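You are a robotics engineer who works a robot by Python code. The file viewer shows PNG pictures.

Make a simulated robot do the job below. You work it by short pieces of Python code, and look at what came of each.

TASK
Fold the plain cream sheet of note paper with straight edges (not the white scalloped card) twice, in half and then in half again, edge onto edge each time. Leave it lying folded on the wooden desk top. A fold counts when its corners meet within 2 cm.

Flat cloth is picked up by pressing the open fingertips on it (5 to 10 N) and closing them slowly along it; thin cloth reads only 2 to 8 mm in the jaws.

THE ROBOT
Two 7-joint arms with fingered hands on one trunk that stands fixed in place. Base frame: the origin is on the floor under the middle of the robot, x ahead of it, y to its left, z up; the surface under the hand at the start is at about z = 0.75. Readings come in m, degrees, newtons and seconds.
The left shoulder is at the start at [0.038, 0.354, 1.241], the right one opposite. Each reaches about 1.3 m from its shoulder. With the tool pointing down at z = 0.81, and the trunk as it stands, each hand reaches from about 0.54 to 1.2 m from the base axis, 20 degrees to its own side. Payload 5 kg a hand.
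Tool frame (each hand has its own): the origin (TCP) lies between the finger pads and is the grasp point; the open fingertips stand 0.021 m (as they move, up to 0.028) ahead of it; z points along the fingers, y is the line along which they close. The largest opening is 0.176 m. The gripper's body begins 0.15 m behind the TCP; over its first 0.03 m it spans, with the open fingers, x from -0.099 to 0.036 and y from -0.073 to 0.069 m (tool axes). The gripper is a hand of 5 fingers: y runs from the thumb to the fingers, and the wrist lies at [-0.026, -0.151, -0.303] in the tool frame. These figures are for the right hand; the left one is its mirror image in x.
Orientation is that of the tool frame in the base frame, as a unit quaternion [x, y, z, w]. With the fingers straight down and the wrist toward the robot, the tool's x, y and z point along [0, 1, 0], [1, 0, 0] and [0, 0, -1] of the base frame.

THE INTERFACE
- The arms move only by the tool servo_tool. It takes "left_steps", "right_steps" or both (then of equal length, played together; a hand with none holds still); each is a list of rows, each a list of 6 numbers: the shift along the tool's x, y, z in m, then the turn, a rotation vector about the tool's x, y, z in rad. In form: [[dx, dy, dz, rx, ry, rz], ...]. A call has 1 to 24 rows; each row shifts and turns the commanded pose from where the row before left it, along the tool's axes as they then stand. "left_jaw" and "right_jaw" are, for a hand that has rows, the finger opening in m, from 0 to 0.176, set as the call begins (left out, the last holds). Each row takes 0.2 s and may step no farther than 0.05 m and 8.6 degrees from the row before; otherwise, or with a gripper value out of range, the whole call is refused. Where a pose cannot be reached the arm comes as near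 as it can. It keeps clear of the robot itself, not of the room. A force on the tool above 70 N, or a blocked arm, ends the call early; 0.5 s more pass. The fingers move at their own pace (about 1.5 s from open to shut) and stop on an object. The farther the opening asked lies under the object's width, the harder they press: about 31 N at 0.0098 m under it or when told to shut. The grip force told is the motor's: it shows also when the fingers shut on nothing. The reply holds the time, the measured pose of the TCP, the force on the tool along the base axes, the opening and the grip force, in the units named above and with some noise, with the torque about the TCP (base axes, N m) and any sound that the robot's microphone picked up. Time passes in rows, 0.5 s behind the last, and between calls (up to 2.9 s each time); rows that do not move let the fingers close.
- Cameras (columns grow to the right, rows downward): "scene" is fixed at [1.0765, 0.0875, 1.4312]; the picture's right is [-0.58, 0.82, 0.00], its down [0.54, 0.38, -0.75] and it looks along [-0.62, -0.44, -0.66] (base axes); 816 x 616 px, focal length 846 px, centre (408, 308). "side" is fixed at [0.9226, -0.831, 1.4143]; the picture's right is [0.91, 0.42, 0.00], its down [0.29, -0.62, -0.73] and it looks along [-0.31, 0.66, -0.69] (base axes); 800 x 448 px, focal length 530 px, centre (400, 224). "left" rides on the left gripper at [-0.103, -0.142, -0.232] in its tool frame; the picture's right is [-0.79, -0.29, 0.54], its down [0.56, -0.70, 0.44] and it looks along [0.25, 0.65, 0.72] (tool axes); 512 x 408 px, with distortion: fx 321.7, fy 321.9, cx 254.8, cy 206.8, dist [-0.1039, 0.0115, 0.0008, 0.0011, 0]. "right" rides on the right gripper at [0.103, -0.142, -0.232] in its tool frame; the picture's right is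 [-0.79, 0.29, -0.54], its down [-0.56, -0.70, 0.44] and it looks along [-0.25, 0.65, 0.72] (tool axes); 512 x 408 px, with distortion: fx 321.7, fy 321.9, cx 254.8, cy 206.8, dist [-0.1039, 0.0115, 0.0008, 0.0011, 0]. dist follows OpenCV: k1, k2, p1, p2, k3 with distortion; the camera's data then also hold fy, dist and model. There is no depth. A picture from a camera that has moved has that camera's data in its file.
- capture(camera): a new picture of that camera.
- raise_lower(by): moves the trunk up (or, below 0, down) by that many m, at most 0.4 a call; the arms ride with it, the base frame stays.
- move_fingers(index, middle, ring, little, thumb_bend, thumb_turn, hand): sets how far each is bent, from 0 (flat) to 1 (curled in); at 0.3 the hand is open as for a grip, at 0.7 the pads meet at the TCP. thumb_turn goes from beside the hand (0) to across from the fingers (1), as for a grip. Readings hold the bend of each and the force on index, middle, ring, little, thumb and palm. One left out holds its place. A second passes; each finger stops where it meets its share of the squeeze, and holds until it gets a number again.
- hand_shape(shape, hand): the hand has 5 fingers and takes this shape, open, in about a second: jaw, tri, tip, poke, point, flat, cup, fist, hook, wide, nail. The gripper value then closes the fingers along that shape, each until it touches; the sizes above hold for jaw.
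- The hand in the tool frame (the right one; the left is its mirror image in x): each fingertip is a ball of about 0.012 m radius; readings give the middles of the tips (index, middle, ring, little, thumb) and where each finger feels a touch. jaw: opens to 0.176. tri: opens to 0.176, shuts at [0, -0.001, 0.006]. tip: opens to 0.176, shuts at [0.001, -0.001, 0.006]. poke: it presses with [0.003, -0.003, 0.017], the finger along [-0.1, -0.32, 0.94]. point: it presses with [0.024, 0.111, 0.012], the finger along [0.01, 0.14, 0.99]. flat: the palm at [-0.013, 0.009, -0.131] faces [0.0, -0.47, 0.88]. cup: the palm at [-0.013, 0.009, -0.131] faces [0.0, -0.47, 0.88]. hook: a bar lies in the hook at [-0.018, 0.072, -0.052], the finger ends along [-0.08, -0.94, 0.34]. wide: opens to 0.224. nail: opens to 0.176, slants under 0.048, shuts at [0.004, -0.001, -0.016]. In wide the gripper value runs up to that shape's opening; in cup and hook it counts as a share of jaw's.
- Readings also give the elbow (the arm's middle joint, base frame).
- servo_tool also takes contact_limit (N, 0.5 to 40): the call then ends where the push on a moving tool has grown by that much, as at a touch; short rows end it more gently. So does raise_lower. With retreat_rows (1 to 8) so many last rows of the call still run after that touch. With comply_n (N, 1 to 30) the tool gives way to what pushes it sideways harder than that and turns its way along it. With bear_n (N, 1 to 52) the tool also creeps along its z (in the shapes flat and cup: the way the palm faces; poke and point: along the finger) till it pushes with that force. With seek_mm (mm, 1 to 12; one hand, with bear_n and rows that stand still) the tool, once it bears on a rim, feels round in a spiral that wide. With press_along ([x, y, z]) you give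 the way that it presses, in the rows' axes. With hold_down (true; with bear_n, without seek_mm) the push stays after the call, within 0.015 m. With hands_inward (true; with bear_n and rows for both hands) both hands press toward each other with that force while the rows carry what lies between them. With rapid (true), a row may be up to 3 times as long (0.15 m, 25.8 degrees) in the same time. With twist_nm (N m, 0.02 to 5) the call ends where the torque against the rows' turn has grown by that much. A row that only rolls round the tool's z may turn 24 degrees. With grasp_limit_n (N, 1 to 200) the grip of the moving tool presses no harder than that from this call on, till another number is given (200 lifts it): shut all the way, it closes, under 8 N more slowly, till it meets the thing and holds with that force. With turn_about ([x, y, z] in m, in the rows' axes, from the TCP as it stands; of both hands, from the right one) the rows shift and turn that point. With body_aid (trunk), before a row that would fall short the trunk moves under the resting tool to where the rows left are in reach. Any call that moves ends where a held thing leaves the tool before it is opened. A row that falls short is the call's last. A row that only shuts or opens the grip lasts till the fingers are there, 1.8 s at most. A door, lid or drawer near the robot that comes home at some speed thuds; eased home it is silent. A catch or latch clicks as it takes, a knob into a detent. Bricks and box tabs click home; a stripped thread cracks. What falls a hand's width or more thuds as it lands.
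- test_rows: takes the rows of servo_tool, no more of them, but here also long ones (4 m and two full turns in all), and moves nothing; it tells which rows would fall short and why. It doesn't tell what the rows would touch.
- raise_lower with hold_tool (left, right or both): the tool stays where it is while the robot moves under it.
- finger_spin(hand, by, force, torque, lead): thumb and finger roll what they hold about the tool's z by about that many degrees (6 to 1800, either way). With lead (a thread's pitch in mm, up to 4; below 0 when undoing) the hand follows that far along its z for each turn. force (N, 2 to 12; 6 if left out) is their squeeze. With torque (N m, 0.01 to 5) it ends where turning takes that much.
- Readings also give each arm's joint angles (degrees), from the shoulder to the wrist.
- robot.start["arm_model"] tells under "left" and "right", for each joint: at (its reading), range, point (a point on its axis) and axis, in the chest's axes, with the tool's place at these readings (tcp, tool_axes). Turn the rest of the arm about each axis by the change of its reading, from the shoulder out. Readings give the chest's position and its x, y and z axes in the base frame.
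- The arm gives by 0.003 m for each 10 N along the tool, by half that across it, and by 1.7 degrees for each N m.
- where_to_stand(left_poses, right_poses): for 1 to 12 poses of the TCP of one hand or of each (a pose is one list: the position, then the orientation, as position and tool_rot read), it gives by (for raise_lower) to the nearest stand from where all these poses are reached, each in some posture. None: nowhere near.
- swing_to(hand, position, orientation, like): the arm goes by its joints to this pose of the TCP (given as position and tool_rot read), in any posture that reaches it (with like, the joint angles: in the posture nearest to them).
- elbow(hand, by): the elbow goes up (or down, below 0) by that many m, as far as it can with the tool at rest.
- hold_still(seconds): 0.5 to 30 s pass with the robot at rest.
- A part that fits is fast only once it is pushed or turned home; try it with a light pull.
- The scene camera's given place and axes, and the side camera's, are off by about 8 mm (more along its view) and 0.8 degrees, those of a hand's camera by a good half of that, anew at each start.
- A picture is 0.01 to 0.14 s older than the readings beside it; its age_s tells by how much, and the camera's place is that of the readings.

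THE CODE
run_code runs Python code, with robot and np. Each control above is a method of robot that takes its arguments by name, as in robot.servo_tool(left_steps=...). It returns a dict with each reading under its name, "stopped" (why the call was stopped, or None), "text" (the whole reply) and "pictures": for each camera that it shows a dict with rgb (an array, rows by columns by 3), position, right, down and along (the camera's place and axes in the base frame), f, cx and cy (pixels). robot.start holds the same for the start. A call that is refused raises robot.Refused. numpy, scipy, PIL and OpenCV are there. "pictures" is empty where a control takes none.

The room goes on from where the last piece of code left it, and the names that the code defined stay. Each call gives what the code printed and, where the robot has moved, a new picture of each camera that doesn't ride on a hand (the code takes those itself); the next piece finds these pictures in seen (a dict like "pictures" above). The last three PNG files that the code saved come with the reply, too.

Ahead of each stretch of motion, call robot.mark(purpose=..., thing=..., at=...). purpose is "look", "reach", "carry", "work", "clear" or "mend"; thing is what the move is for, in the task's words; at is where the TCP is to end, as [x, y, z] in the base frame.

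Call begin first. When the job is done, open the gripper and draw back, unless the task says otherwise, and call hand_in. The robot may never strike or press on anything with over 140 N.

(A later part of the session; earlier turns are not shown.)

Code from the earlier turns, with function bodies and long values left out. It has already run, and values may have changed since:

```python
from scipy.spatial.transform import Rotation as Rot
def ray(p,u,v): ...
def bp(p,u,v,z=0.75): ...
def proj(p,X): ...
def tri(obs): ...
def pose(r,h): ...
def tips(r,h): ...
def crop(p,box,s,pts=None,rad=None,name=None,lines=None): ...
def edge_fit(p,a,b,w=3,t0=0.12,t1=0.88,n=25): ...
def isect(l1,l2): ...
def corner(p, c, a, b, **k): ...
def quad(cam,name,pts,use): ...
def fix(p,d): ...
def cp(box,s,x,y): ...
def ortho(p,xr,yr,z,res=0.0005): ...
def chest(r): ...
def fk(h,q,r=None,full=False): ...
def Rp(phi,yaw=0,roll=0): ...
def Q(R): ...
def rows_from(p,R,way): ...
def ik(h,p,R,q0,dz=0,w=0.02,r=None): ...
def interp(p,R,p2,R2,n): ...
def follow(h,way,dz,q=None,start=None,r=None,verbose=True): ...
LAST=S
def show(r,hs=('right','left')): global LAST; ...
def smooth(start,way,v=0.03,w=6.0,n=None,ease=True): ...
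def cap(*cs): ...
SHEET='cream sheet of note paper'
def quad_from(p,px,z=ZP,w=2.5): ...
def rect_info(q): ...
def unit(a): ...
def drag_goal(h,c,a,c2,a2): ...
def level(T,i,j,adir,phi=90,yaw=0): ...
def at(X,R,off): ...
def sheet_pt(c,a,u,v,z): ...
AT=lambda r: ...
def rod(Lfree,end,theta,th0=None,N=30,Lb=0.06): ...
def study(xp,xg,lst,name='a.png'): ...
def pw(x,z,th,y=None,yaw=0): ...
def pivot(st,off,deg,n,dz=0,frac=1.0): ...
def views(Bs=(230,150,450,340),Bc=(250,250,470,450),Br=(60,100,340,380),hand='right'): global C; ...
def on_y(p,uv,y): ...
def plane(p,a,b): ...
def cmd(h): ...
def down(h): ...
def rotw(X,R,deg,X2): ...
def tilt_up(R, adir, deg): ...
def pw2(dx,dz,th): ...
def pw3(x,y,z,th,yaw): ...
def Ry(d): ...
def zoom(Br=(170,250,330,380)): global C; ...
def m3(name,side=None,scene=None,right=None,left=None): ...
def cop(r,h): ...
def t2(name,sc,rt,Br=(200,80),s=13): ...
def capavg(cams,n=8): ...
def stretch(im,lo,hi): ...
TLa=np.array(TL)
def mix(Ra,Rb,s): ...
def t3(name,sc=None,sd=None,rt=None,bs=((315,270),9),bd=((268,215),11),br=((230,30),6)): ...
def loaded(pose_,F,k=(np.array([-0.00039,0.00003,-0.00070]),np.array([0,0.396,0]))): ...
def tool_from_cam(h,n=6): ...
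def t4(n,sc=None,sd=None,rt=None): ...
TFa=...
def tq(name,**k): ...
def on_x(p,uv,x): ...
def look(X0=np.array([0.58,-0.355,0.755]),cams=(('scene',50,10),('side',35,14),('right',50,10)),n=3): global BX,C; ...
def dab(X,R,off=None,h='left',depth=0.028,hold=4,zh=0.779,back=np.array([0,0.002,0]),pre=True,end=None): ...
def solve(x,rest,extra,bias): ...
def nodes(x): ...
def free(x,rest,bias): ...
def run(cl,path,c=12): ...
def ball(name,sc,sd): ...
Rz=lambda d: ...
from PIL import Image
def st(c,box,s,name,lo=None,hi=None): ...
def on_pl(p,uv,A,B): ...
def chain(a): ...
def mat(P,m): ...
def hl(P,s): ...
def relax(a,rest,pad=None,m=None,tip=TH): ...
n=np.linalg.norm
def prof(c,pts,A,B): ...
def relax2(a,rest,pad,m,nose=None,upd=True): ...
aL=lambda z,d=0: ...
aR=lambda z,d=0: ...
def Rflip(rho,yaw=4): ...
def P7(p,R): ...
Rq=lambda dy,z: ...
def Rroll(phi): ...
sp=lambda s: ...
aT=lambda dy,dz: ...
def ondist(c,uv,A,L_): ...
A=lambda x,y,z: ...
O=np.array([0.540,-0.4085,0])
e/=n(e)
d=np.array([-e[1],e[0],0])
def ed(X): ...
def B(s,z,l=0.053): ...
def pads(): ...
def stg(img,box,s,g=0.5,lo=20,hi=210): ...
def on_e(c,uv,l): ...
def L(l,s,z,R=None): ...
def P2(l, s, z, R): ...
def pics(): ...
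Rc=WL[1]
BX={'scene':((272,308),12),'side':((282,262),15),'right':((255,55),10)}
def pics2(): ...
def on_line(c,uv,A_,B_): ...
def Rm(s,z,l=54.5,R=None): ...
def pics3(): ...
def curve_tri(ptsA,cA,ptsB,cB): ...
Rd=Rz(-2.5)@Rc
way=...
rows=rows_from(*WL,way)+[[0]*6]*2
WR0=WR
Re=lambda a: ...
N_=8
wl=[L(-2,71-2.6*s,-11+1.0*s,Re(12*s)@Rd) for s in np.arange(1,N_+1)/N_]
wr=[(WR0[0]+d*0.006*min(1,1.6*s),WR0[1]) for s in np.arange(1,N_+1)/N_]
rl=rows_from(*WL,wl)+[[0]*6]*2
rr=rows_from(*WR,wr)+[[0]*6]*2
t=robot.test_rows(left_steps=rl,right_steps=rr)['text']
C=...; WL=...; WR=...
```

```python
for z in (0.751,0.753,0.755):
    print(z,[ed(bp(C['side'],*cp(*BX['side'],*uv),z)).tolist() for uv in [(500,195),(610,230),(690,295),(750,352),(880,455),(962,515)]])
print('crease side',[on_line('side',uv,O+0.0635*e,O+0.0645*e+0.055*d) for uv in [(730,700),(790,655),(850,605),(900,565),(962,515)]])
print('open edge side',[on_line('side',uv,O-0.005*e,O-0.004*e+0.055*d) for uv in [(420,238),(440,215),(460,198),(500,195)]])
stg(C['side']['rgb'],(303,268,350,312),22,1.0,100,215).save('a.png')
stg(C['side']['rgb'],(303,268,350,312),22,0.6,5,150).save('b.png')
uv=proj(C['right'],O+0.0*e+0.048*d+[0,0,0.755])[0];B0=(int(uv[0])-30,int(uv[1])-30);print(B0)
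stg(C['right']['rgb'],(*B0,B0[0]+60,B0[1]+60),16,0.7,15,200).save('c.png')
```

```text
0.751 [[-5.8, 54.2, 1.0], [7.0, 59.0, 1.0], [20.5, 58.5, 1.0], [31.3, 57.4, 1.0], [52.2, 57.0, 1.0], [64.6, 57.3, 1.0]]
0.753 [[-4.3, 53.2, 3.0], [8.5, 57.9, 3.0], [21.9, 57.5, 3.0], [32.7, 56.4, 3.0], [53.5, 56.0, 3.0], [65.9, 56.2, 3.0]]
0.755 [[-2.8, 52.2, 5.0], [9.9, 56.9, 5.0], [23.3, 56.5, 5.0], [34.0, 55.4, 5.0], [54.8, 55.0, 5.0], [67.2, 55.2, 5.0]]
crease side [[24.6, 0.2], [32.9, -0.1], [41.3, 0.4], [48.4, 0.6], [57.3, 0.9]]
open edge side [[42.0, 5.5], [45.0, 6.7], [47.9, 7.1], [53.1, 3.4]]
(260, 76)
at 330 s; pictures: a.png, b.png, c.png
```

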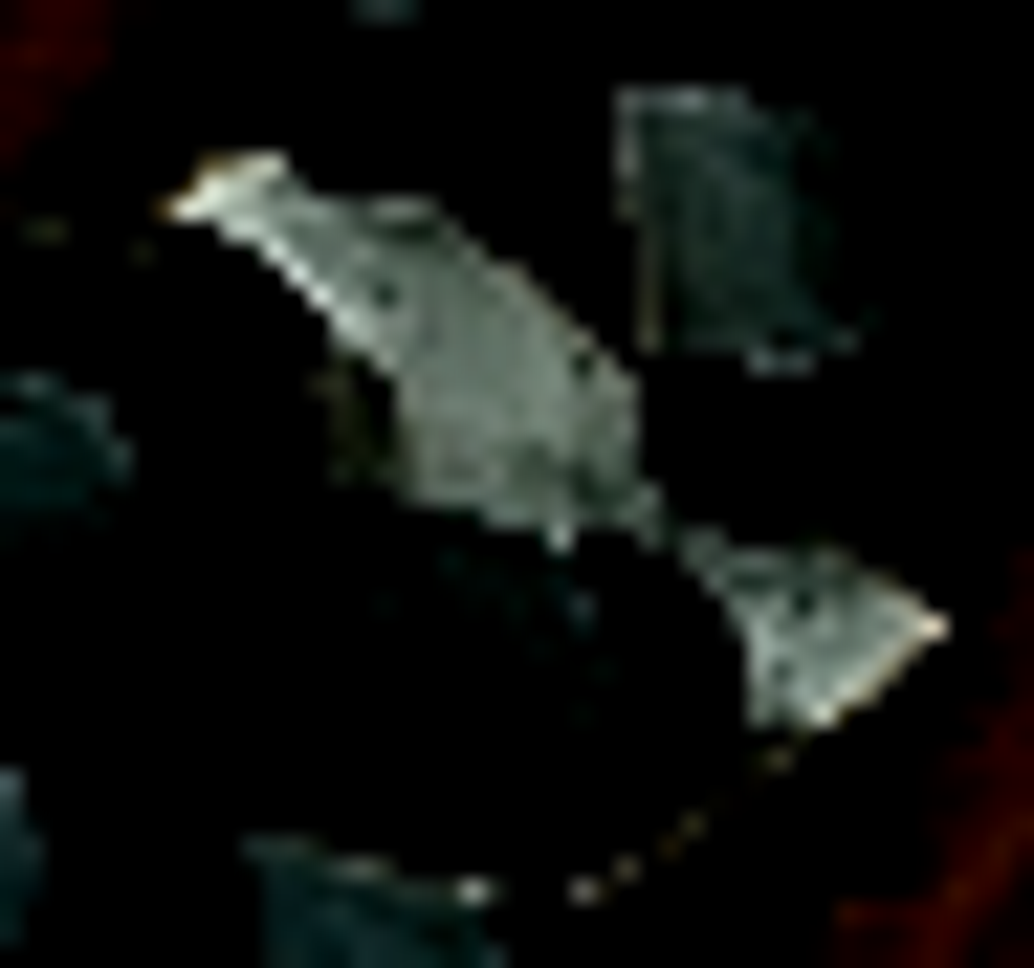

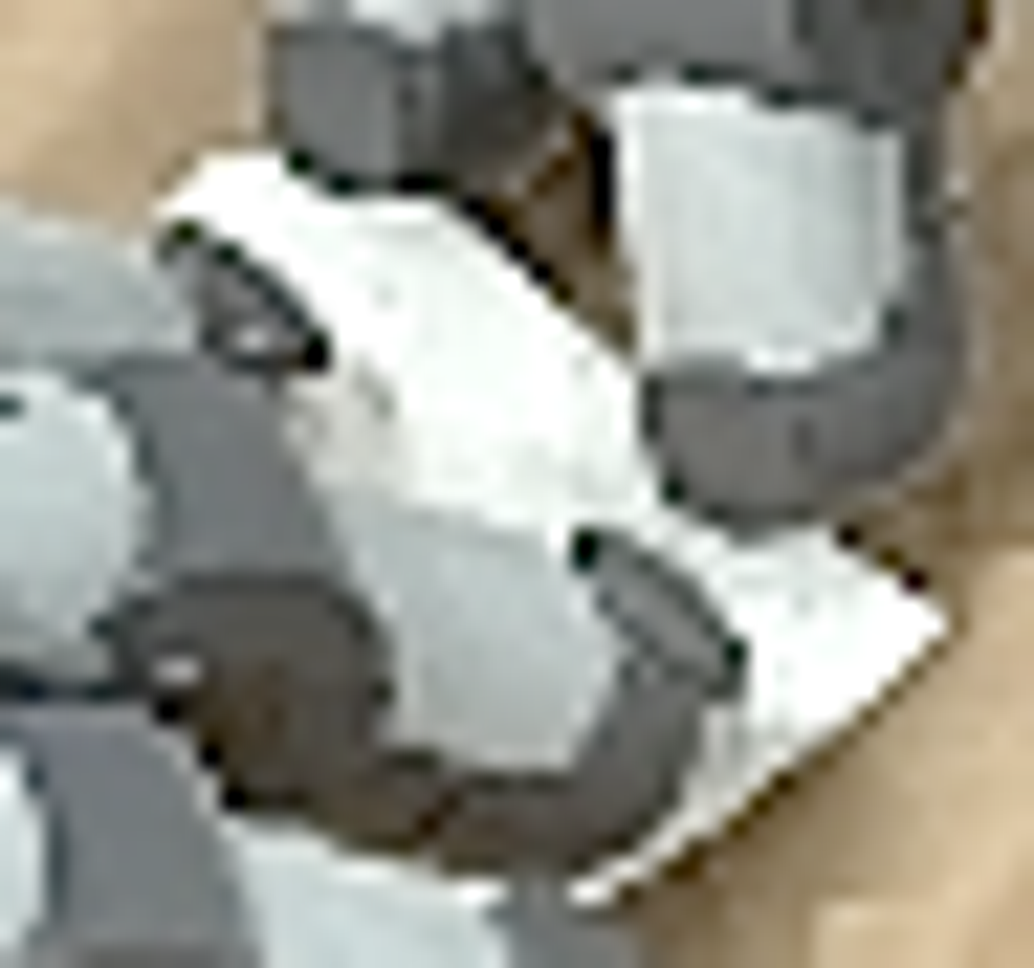

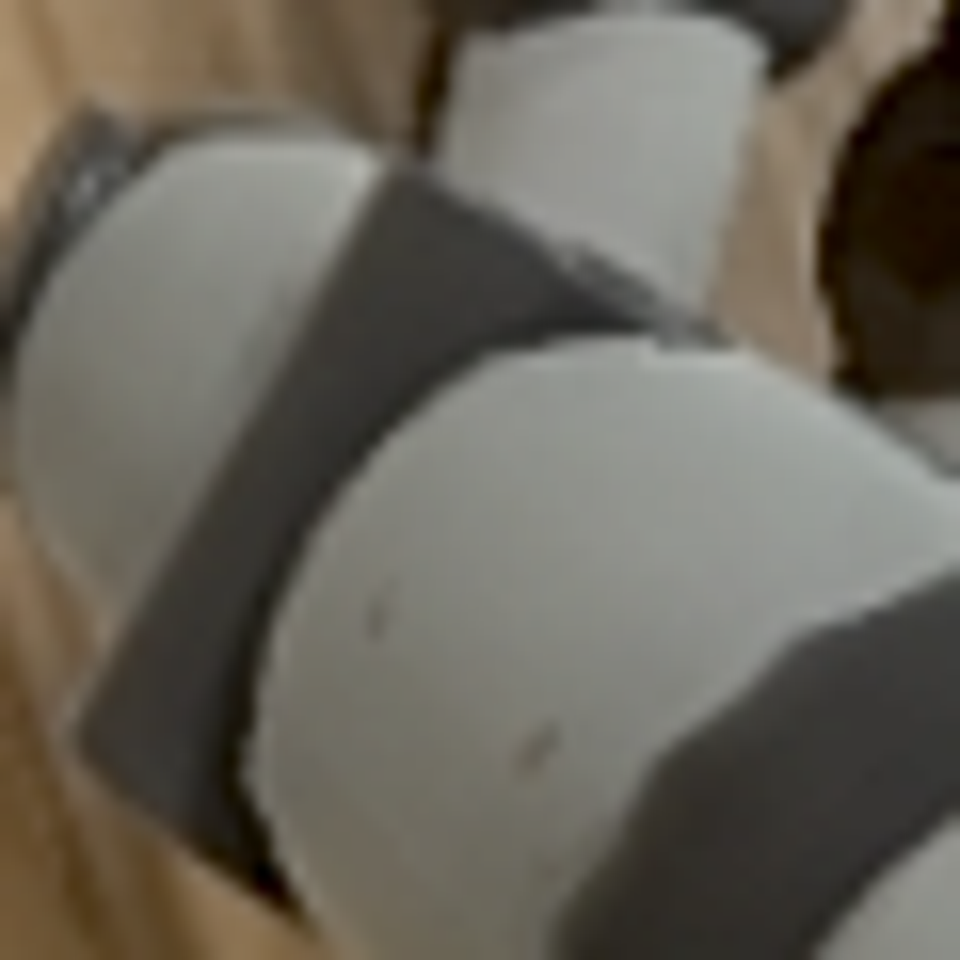

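```python
prevC=C
wr=[(WR0[0]+d*s,WR0[1]) for s in (0.0075,0.009,0.0105,0.012)]
robot.mark(purpose='mend',thing=SHEET,at=[float(v) for v in wr[-1][0]])
r=show(robot.servo_tool(right_steps=rows_from(*WR,wr)+[[0]*6]*2));WR=wr[-1]
pads()
C=capavg(['scene','side','left','right'],8);pics3()
```

```text
t 332.1 stopped None
right [ 0.4769 -0.5253  0.7028] z [ 0.225 -0.028 -0.974] y [0.647 0.752 0.128] F [-3.7, -7.5, 13.0] w 0.0001 g 0.1 ff [0.1, 0.1, 0.0, 0.0, 0.0, 0.0]
   tips [[0.5611, -0.3839, 0.7624], [0.6032, -0.3974, 0.7632], [0.6207, -0.4334, 0.7766], [0.6188, -0.4868, 0.8002], [0.4709, -0.4014, 0.7818]] bend [0.0, 0.0, 0.0, 0.0, 0.7, 0.0] q [-27.9, 36.2, 9.9, 109.1, 69.6, -46.6, -64.0]
left [ 0.5793 -0.1774  0.7793] z [ 0.339  0.316 -0.886] y [ 0.084 -0.948 -0.306] F [0.3, 2.0, 12.6] w 0.1682 g 0.0 ff [0.8, 1.4, 0.0, 0.1, 0.0, 0.0]
   tips [[0.5569, -0.3521, 0.7607], [0.6024, -0.3655, 0.7596], [0.6329, -0.3539, 0.784], [0.6597, -0.3198, 0.8246], [0.4933, -0.2952, 0.7969]] bend [0.0, 0.0, 0.0, 0.02, 0.7, 0.0] q [59.7, 0.8, -96.3, 88.2, 37.4, -65.5, 1.8]
["right joints allow a turn about the tool's z of: [70.0, -230.0]"]
left [[-0.9, 58.9, 10.7], [46.5, 59.8, 9.6]] Fd 2.0
right [[12.7, 29.8, 12.4], [56.9, 29.7, 13.2]] Fd -8.3
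at 332 s; pictures: scene, side, a.png, b.png, c.png
```

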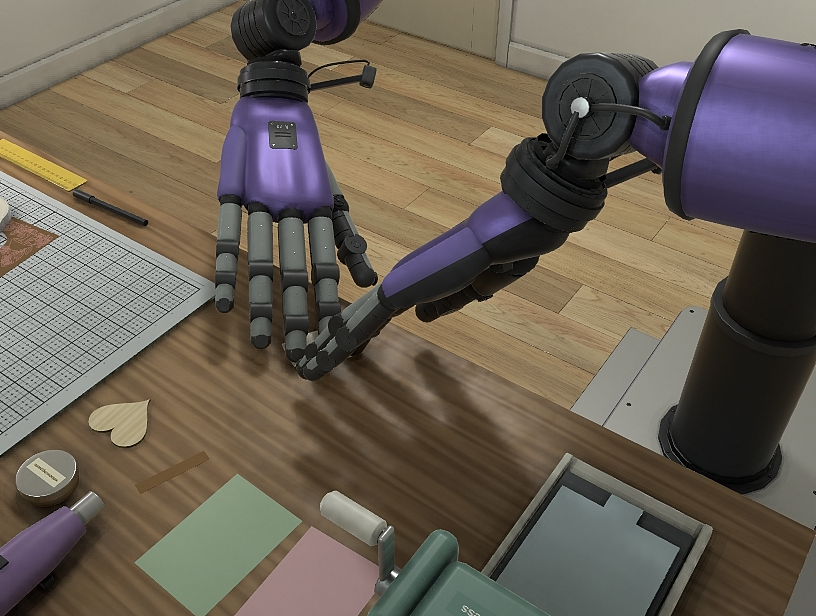

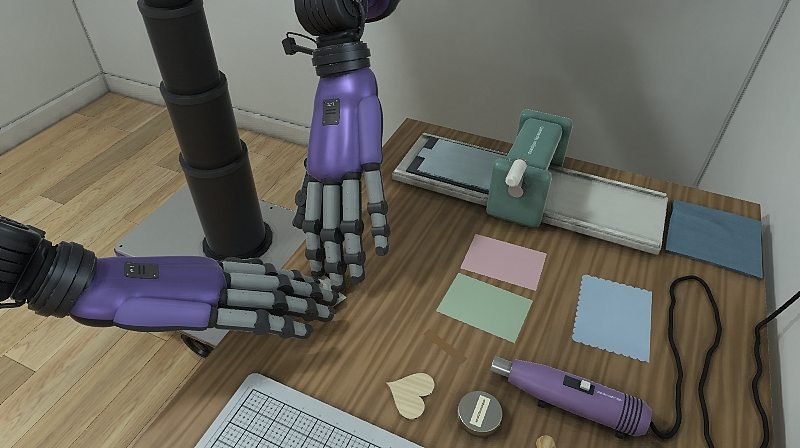

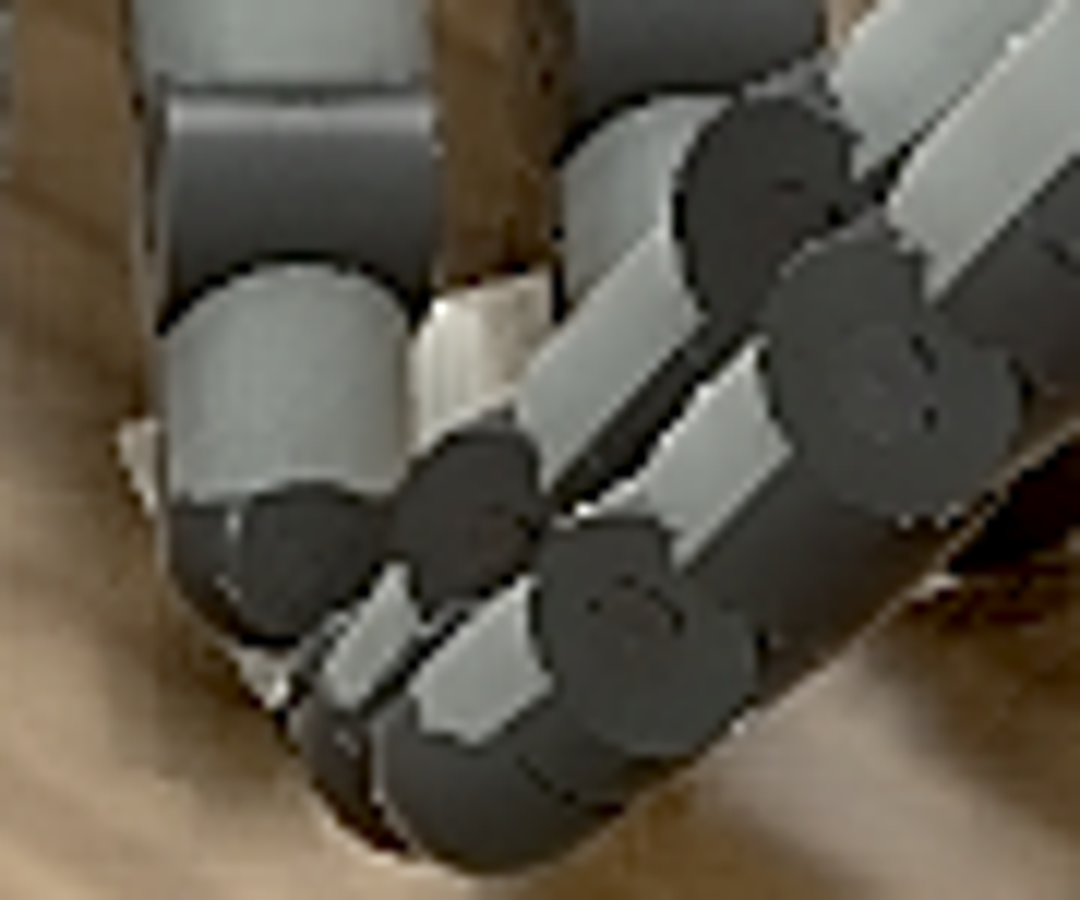

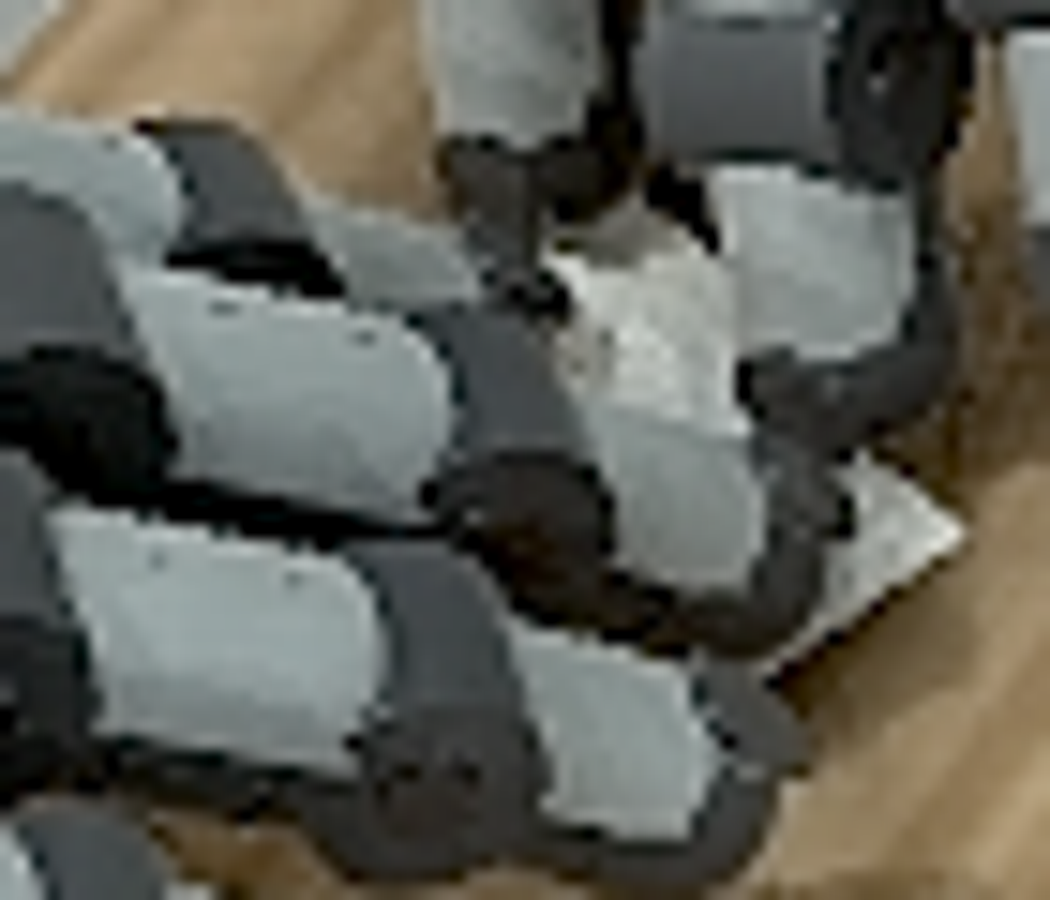

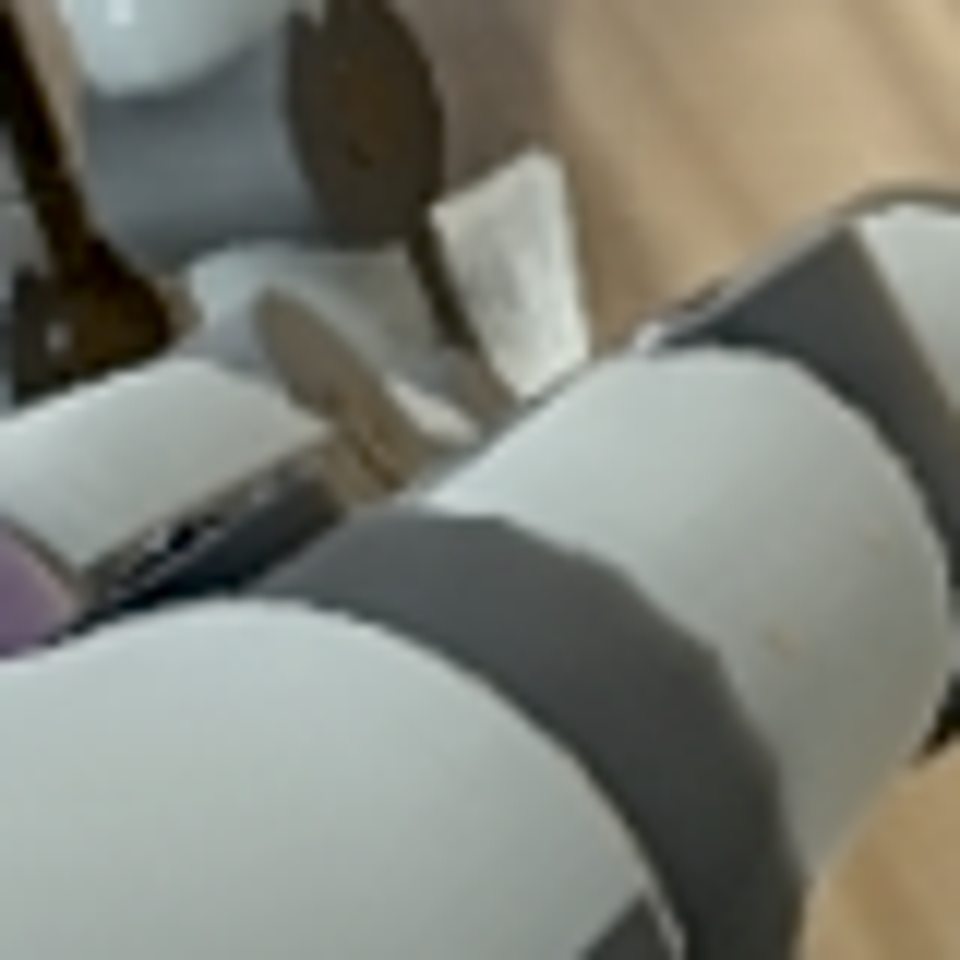

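```python
def camat(h,P):
    p,R=P;p0,R0=pose(LAST,h);c=dict(C[h])
    T=R@R0.T
    c['position']=p+T@(np.array(c['position'])-p0)
    for k in ('right','down','along'): c[k]=T@np.array(c[k])
    return c
pts={'c1':O-0.005*e+0.058*d+[0,0,0.768],'c4':O-0.005*e+0.050*d+[0,0,0.752],'no':O-0.007*e+0.005*d+[0,0,0.757],'eL':O+0.064*e+0.056*d+[0,0,0.76]}
for cand in [Rm(-12,-2),Rm(-30,45),Rm(-50,45),Rm(-50,55),Rm(-70,50),Rm(-40,40,75),Rm(-50,40,85)]:
    c=camat('right',cand);print(ed(cand[0]+cand[1]@TFa[1]),ed(c['position']),{k:proj(c,v)[0].round().tolist() for k,v in pts.items()})
Image.fromarray(C['right']['rgb'].astype(np.uint8)).resize((1024,816)).save('a.png')
Image.fromarray(C['left']['rgb'].astype(np.uint8)).resize((1024,816)).save('b.png')
for cand in [L(0,90,70,Rd),L(0,110,60,Rd),L(20,110,60,Rd),L(40,110,50,Rd),L(0,140,60,Rd)]:
    c=camat('left',cand);print(ed(cand[0]+cand[1]@TLa[0]),ed(c['position']),{k:proj(c,v)[0].round().tolist() for k,v in pts.items()})
```

```text
[ 54.5 -12.   -2. ] [-213.7 -254.9  143.1] {'c1': [303.0, 62.0], 'c4': [293.0, 75.0], 'no': [299.0, 99.0], 'eL': [332.0, 99.0]}
[ 54.5 -30.   45. ] [-213.7 -272.9  190.1] {'c1': [272.0, 76.0], 'c4': [263.0, 87.0], 'no': [267.0, 110.0], 'eL': [302.0, 108.0]}
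[ 54.5 -50.   45. ] [-213.7 -292.9  190.1] {'c1': [271.0, 65.0], 'c4': [263.0, 77.0], 'no': [266.0, 98.0], 'eL': [301.0, 98.0]}
[ 54.5 -50.   55. ] [-213.7 -292.9  200.1] {'c1': [266.0, 70.0], 'c4': [257.0, 81.0], 'no': [260.0, 102.0], 'eL': [295.0, 102.0]}
[ 54.5 -70.   50. ] [-213.7 -312.9  195.1] {'c1': [268.0, 58.0], 'c4': [260.0, 69.0], 'no': [262.0, 89.0], 'eL': [297.0, 90.0]}
[ 75. -40.  40.] [-193.2 -282.9  185.1] {'c1': [263.0, 58.0], 'c4': [254.0, 70.0], 'no': [257.0, 92.0], 'eL': [295.0, 93.0]}
[ 85. -50.  40.] [-183.2 -292.9  185.1] {'c1': [257.0, 48.0], 'c4': [248.0, 61.0], 'no': [250.0, 82.0], 'eL': [289.0, 84.0]}
[ 0. 90. 70.] [-222.8  302.4  285.6] {'c1': [239.0, 114.0], 'c4': [246.0, 113.0], 'no': [239.0, 84.0], 'eL': [210.0, 140.0]}
[ -0. 110.  60.] [-222.8  322.4  275.6] {'c1': [231.0, 98.0], 'c4': [238.0, 98.0], 'no': [231.0, 70.0], 'eL': [202.0, 126.0]}
[ 20. 110.  60.] [-202.8  322.4  275.6] {'c1': [241.0, 90.0], 'c4': [249.0, 89.0], 'no': [241.0, 60.0], 'eL': [211.0, 119.0]}
[ 40. 110.  50.] [-182.8  322.4  265.6] {'c1': [247.0, 77.0], 'c4': [255.0, 77.0], 'no': [247.0, 47.0], 'eL': [215.0, 109.0]}
[  0. 140.  60.] [-222.8  352.4  275.6] {'c1': [227.0, 80.0], 'c4': [235.0, 80.0], 'no': [228.0, 53.0], 'eL': [200.0, 109.0]}
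at 332 s; pictures: a.png, b.png
```

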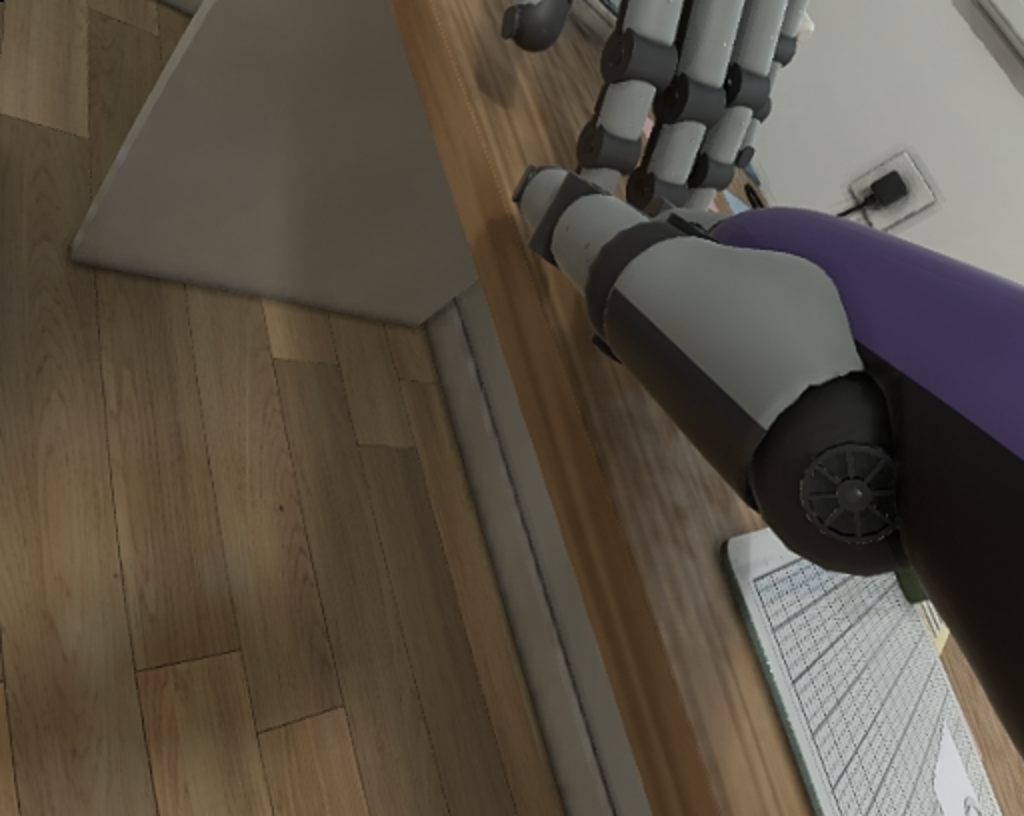

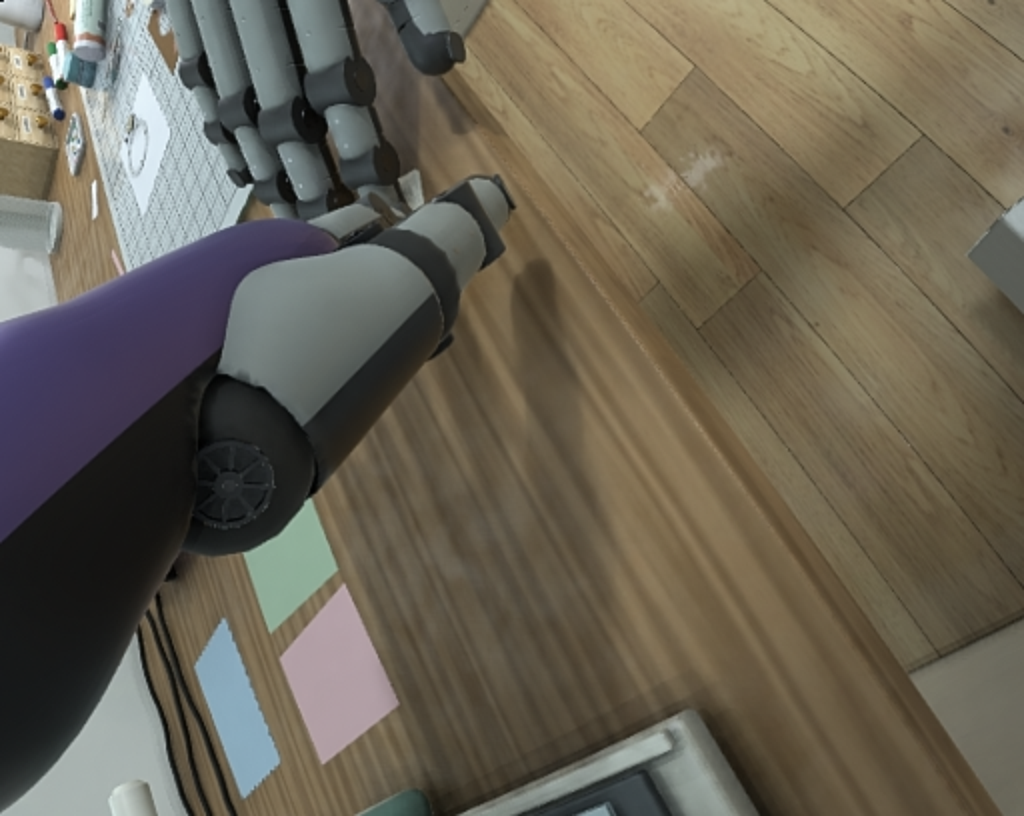

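```python
Rs=WL[1]
wl=[L(-1.7,65.5,-2,Rs),L(-1.3,63,6,Rs),L(-1,61.5,13,Rs),L(-1,63,22,Rs)]
wl+=smooth(wl[-1],[L(0,85,48,mix(Rs,Rd,0.4)),L(0,140,60,Rd)],n=11)
print(ed(WR[0]+WR[1]@TFa[1]))
wr=[Rm(33,-10),Rm(31.5,-10),Rm(30.5,-10),Rm(30,-6),Rm(29.7,2),Rm(29.5,10),Rm(29.5,18),Rm(29,28),Rm(25,39)]
wr+=smooth(wr[-1],[Rm(0,50),Rm(-70,50)],n=6)
rl=rows_from(*WL,wl)+[[0]*6];rr=rows_from(*WR,wr)+[[0]*6]
t=robot.test_rows(left_steps=rl,right_steps=rr)['text'];print(t)
if t.startswith('every row is in reach'):
    robot.mark(purpose='clear',thing=SHEET,at=[float(v) for v in wr[-1][0]])
    r=show(robot.servo_tool(left_steps=rl,right_steps=rr));WL=wl[-1];WR=wr[-1]
    C=capavg(['scene','side','left','right'],10)
    def pics4():
        stg(C['scene']['rgb'],(272,308,362,383),12,0.7,15,200).save('a.png')
        stg(C['side']['rgb'],(282,262,352,322),15,0.7,15,210).save('b.png')
        ims=[]
        for h in ('right','left'):
            uv=proj(C[h],O+0.025*e+0.04*d+[0,0,0.76])[0];B0=(int(uv[0])-32,int(uv[1])-32);BX[h]=(B0,12)
            ims.append(np.array(stg(C[h]['rgb'],(*B0,B0[0]+64,B0[1]+64),12,0.7,15,210)))
        Image.fromarray(np.hstack(ims)).save('c.png');print(BX)
    pics4()
```

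```text
[ 54.5  34.8 -10. ]
every row is in reach
left fingertips at the last pose, as now bent (base frame): [[0.58, -0.277, 0.812], [0.625, -0.291, 0.81], [0.657, -0.278, 0.831], [0.686, -0.239, 0.865], [0.519, -0.216, 0.846]]
right fingertips at the last pose, as now bent (base frame): [[0.529, -0.48, 0.8], [0.571, -0.491, 0.799], [0.589, -0.527, 0.814], [0.589, -0.579, 0.841], [0.44, -0.496, 0.825]]
t 335.8 stopped None
right [ 0.4435 -0.6241  0.752 ] z [ 0.179 -0.083 -0.98 ] y [0.642 0.765 0.053] F [0.1, 0.1, -0.2] w 0.0001 g 0.0 ff [0.0, 0.0, 0.1, 0.2, 0.0, 0.1]
   tips [[0.5282, -0.4784, 0.7987], [0.5709, -0.4916, 0.7987], [0.5895, -0.5266, 0.8133], [0.5893, -0.5785, 0.84], [0.4396, -0.4958, 0.8238]] bend [0.0, 0.0, 0.0, 0.0, 0.7, 0.0] q [-34.4, 41.6, 21.1, 110.5, 76.2, -52.8, -66.5]
left [ 0.6051 -0.1023  0.8082] z [ 0.281  0.201 -0.938] y [ 0.058 -0.98  -0.193] F [0.8, 0.5, -0.3] w 0.1682 g 0.0 ff [0.1, 0.1, 0.0, 0.1, 0.1, 0.0]
   tips [[0.5846, -0.2765, 0.8098], [0.6257, -0.2915, 0.8101], [0.658, -0.2776, 0.8309], [0.6876, -0.2391, 0.8651], [0.5199, -0.2159, 0.8457]] bend [0.0, 0.0, 0.0, 0.02, 0.7, 0.0] q [56.7, 13.8, -87.3, 97.2, 42.4, -61.3, -7.1]
["left joints allow a turn about the tool's z of: [120.0, -140.0]", "right joints allow a turn about the tool's z of: [80.0, -170.0]"]
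{'scene': ((272, 308), 12), 'side': ((282, 262), 15), 'right': ((250, 52), 12), 'left': ((182, 52), 12)}
at 336 s; pictures: scene, side, a.png, b.png, c.png
```

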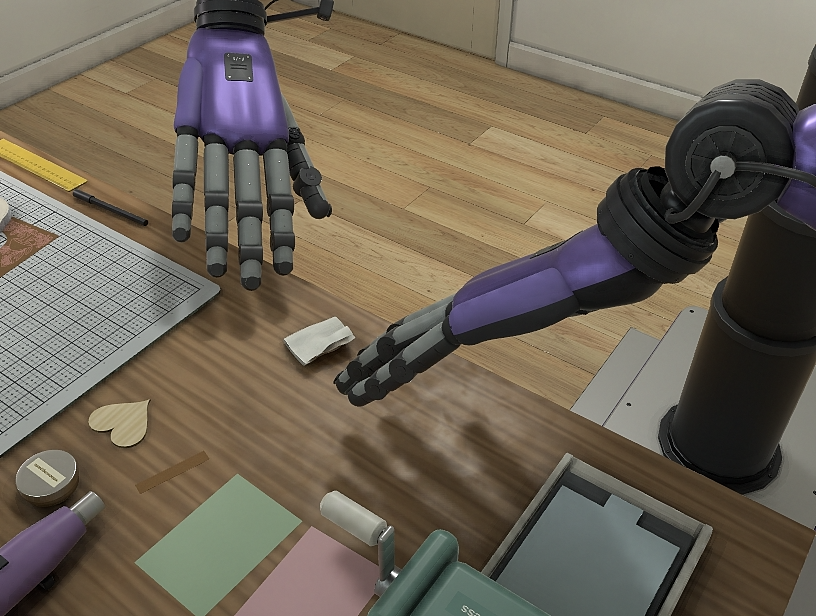

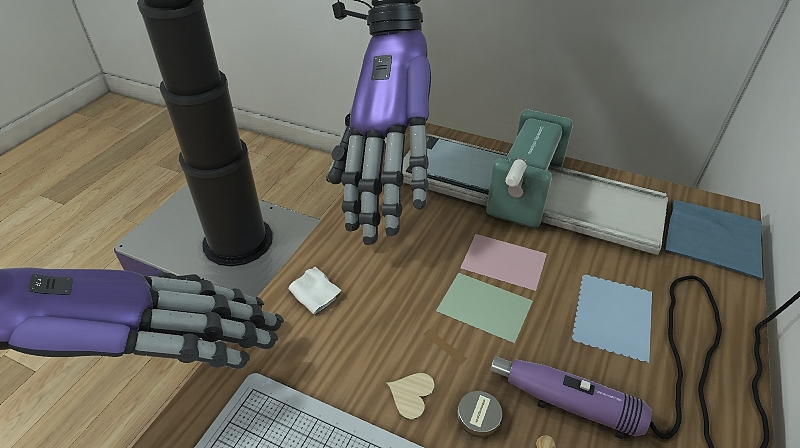

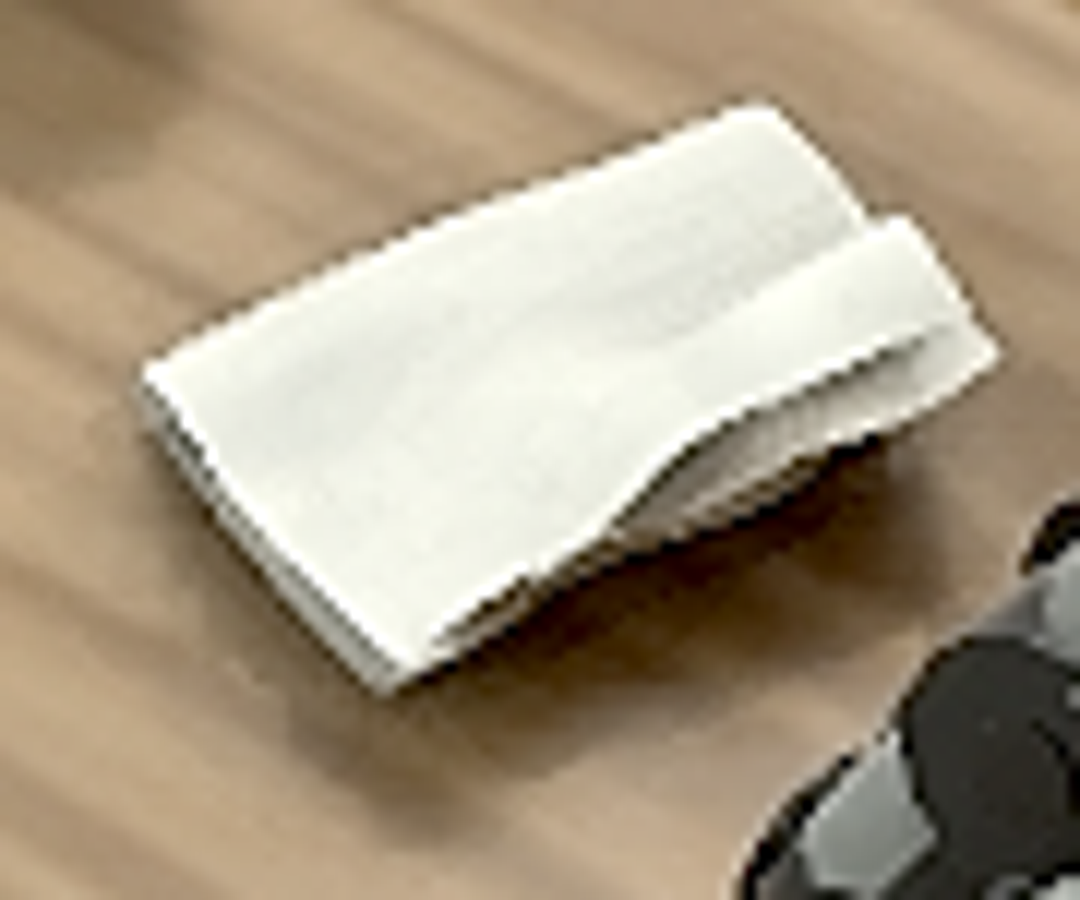

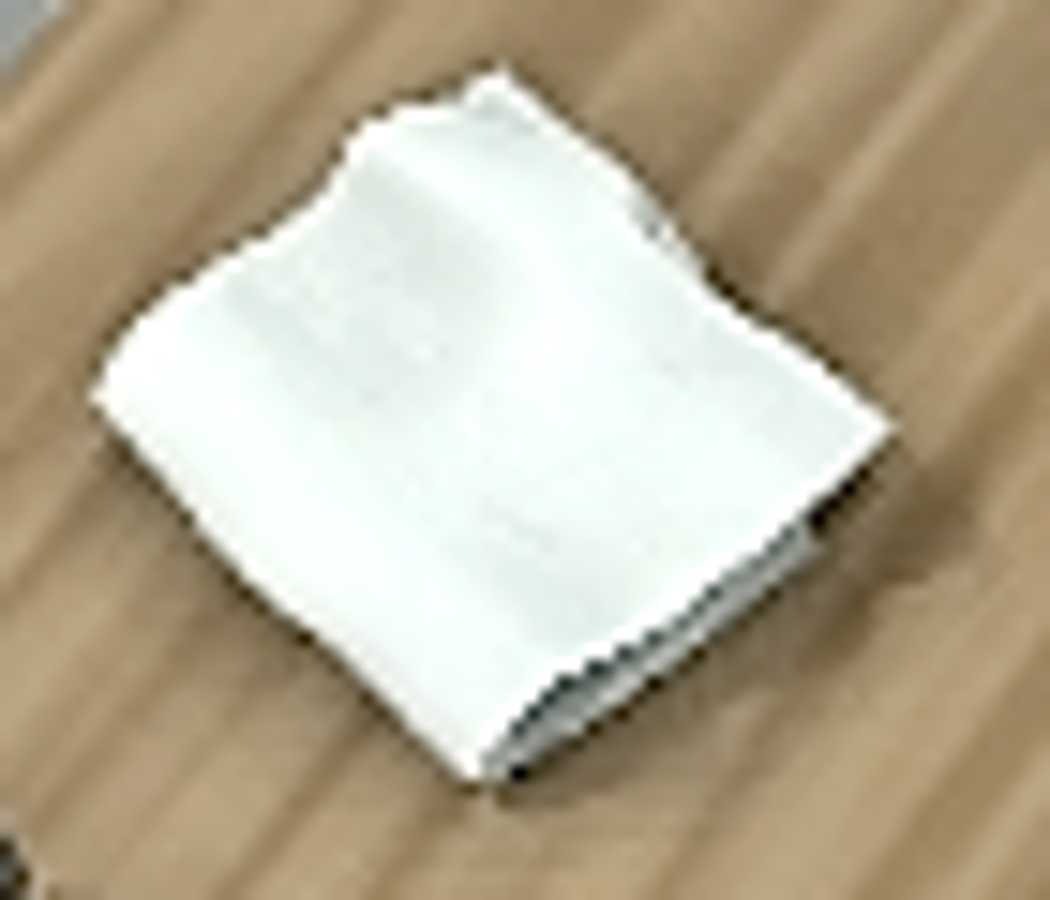

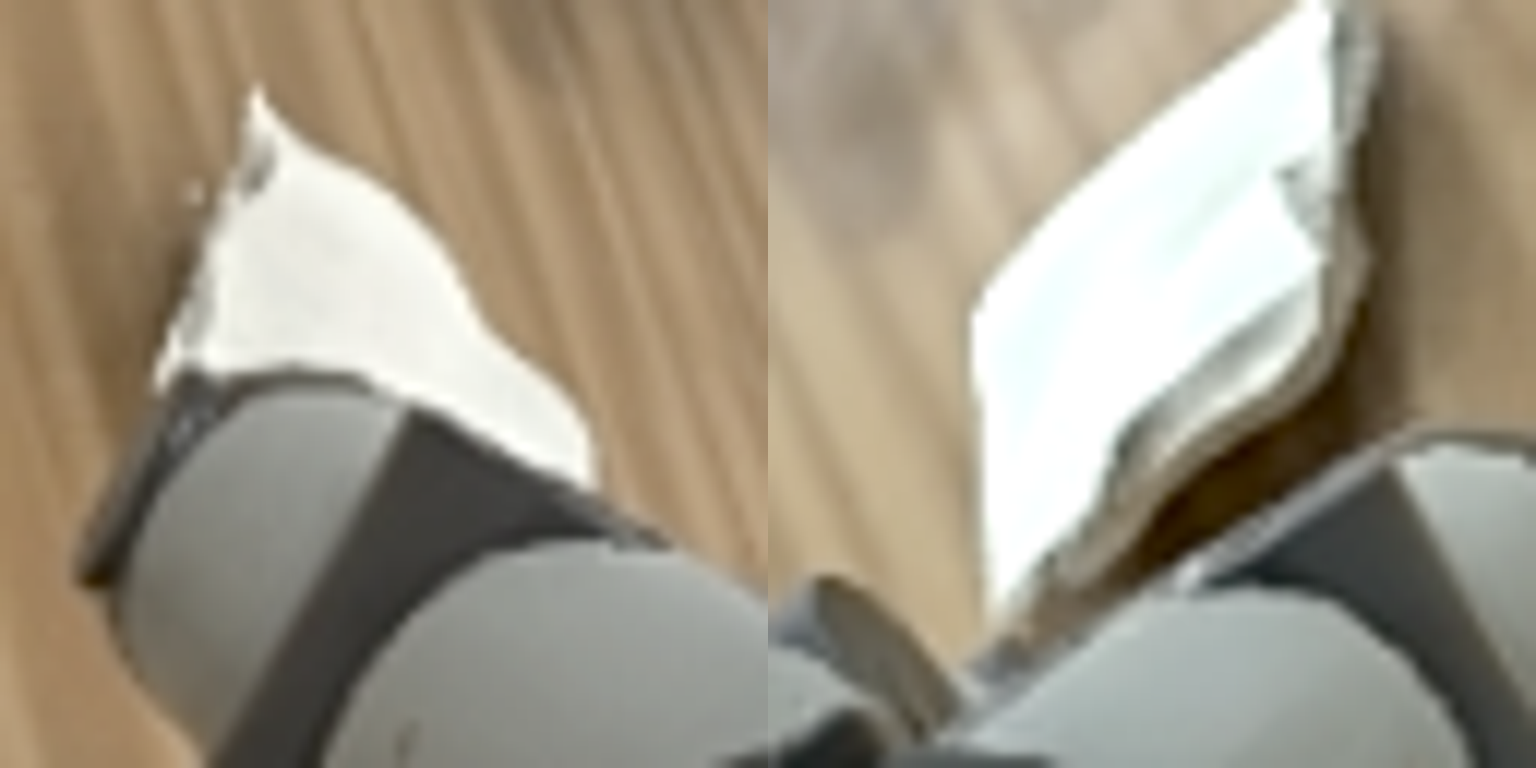

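```python
c2=tq('c2',scene=(1005,352),side=(500,62));print(ed(c2))
c2r=tq('c2',scene=(1005,352),side=(500,62),right=(255,80));print(ed(c2r))
c1=tq('c1',scene=(965,315),side=(458,100));print(ed(c1))
eL=tq('eL',scene=(415,668),side=(898,428));print(ed(eL))
eF=tq('eF',scene=(385,697),side=(822,545));print(ed(eF),'eL-eF',n(eL-eF))
cr=tq('cross',scene=(138,385),side=(478,785));print(ed(cr))
no=tq('no',scene=(755,100),side=(90,395));print(ed(no))
BX['right']=((255,52),26);BX['left']=((206,48),26)
stg(C['right']['rgb'],(255,52,290,90),26,0.8,15,230).save('a.png')
stg(C['left']['rgb'],(206,48,241,92),26,0.8,15,235).save('b.png')
stg(C['scene']['rgb'],(320,320,360,358),26,0.7,10,215).save('c.png')
for nm,X in (('c1',c1),('c2',c2),('eL',eL),('eF',eF),('no',no)):
    print(nm,[((proj(C[h],X)[0]+.5-np.array(BX[h][0]))*26).round().tolist() for h in ('right','left')])
```

```text
c2 [ 0.552  -0.3526  0.7707] [0.0001 0.0001]
[-5.4 56.9 20.7]
c2 [ 0.5513 -0.3523  0.77  ] [0.0008 0.0003 0.0008]
[-6.2 57.  20. ]
c1 [ 0.5503 -0.3589  0.7705] [0.0001 0.0001]
[-5.1 50.4 20.5]
eL [ 0.6128 -0.375   0.7646] [0.0005 0.0005]
[59.3 53.9 14.6]
eF [ 0.6078 -0.3837  0.7519] [0. 0.]
[57.2 44.1  1.9] eL-eF 0.016157994121594917
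cross [ 0.5927 -0.4278  0.7556] [0.0003 0.0003]
[56.  -2.5  5.6]
no [ 0.5295 -0.4026  0.7589] [0.0007 0.0007]
[-11.8   2.5   8.9]
c1 [[463.0, 268.0], [493.0, 701.0]]
c2 [[456.0, 181.0], [513.0, 795.0]]
eL [[1180.0, 971.0], [-185.0, 1488.0]]
eF [[997.0, 1199.0], [-5.0, 1402.0]]
no [[238.0, 968.0], [603.0, 28.0]]
at 336 s; pictures: a.png, b.png, c.png
```

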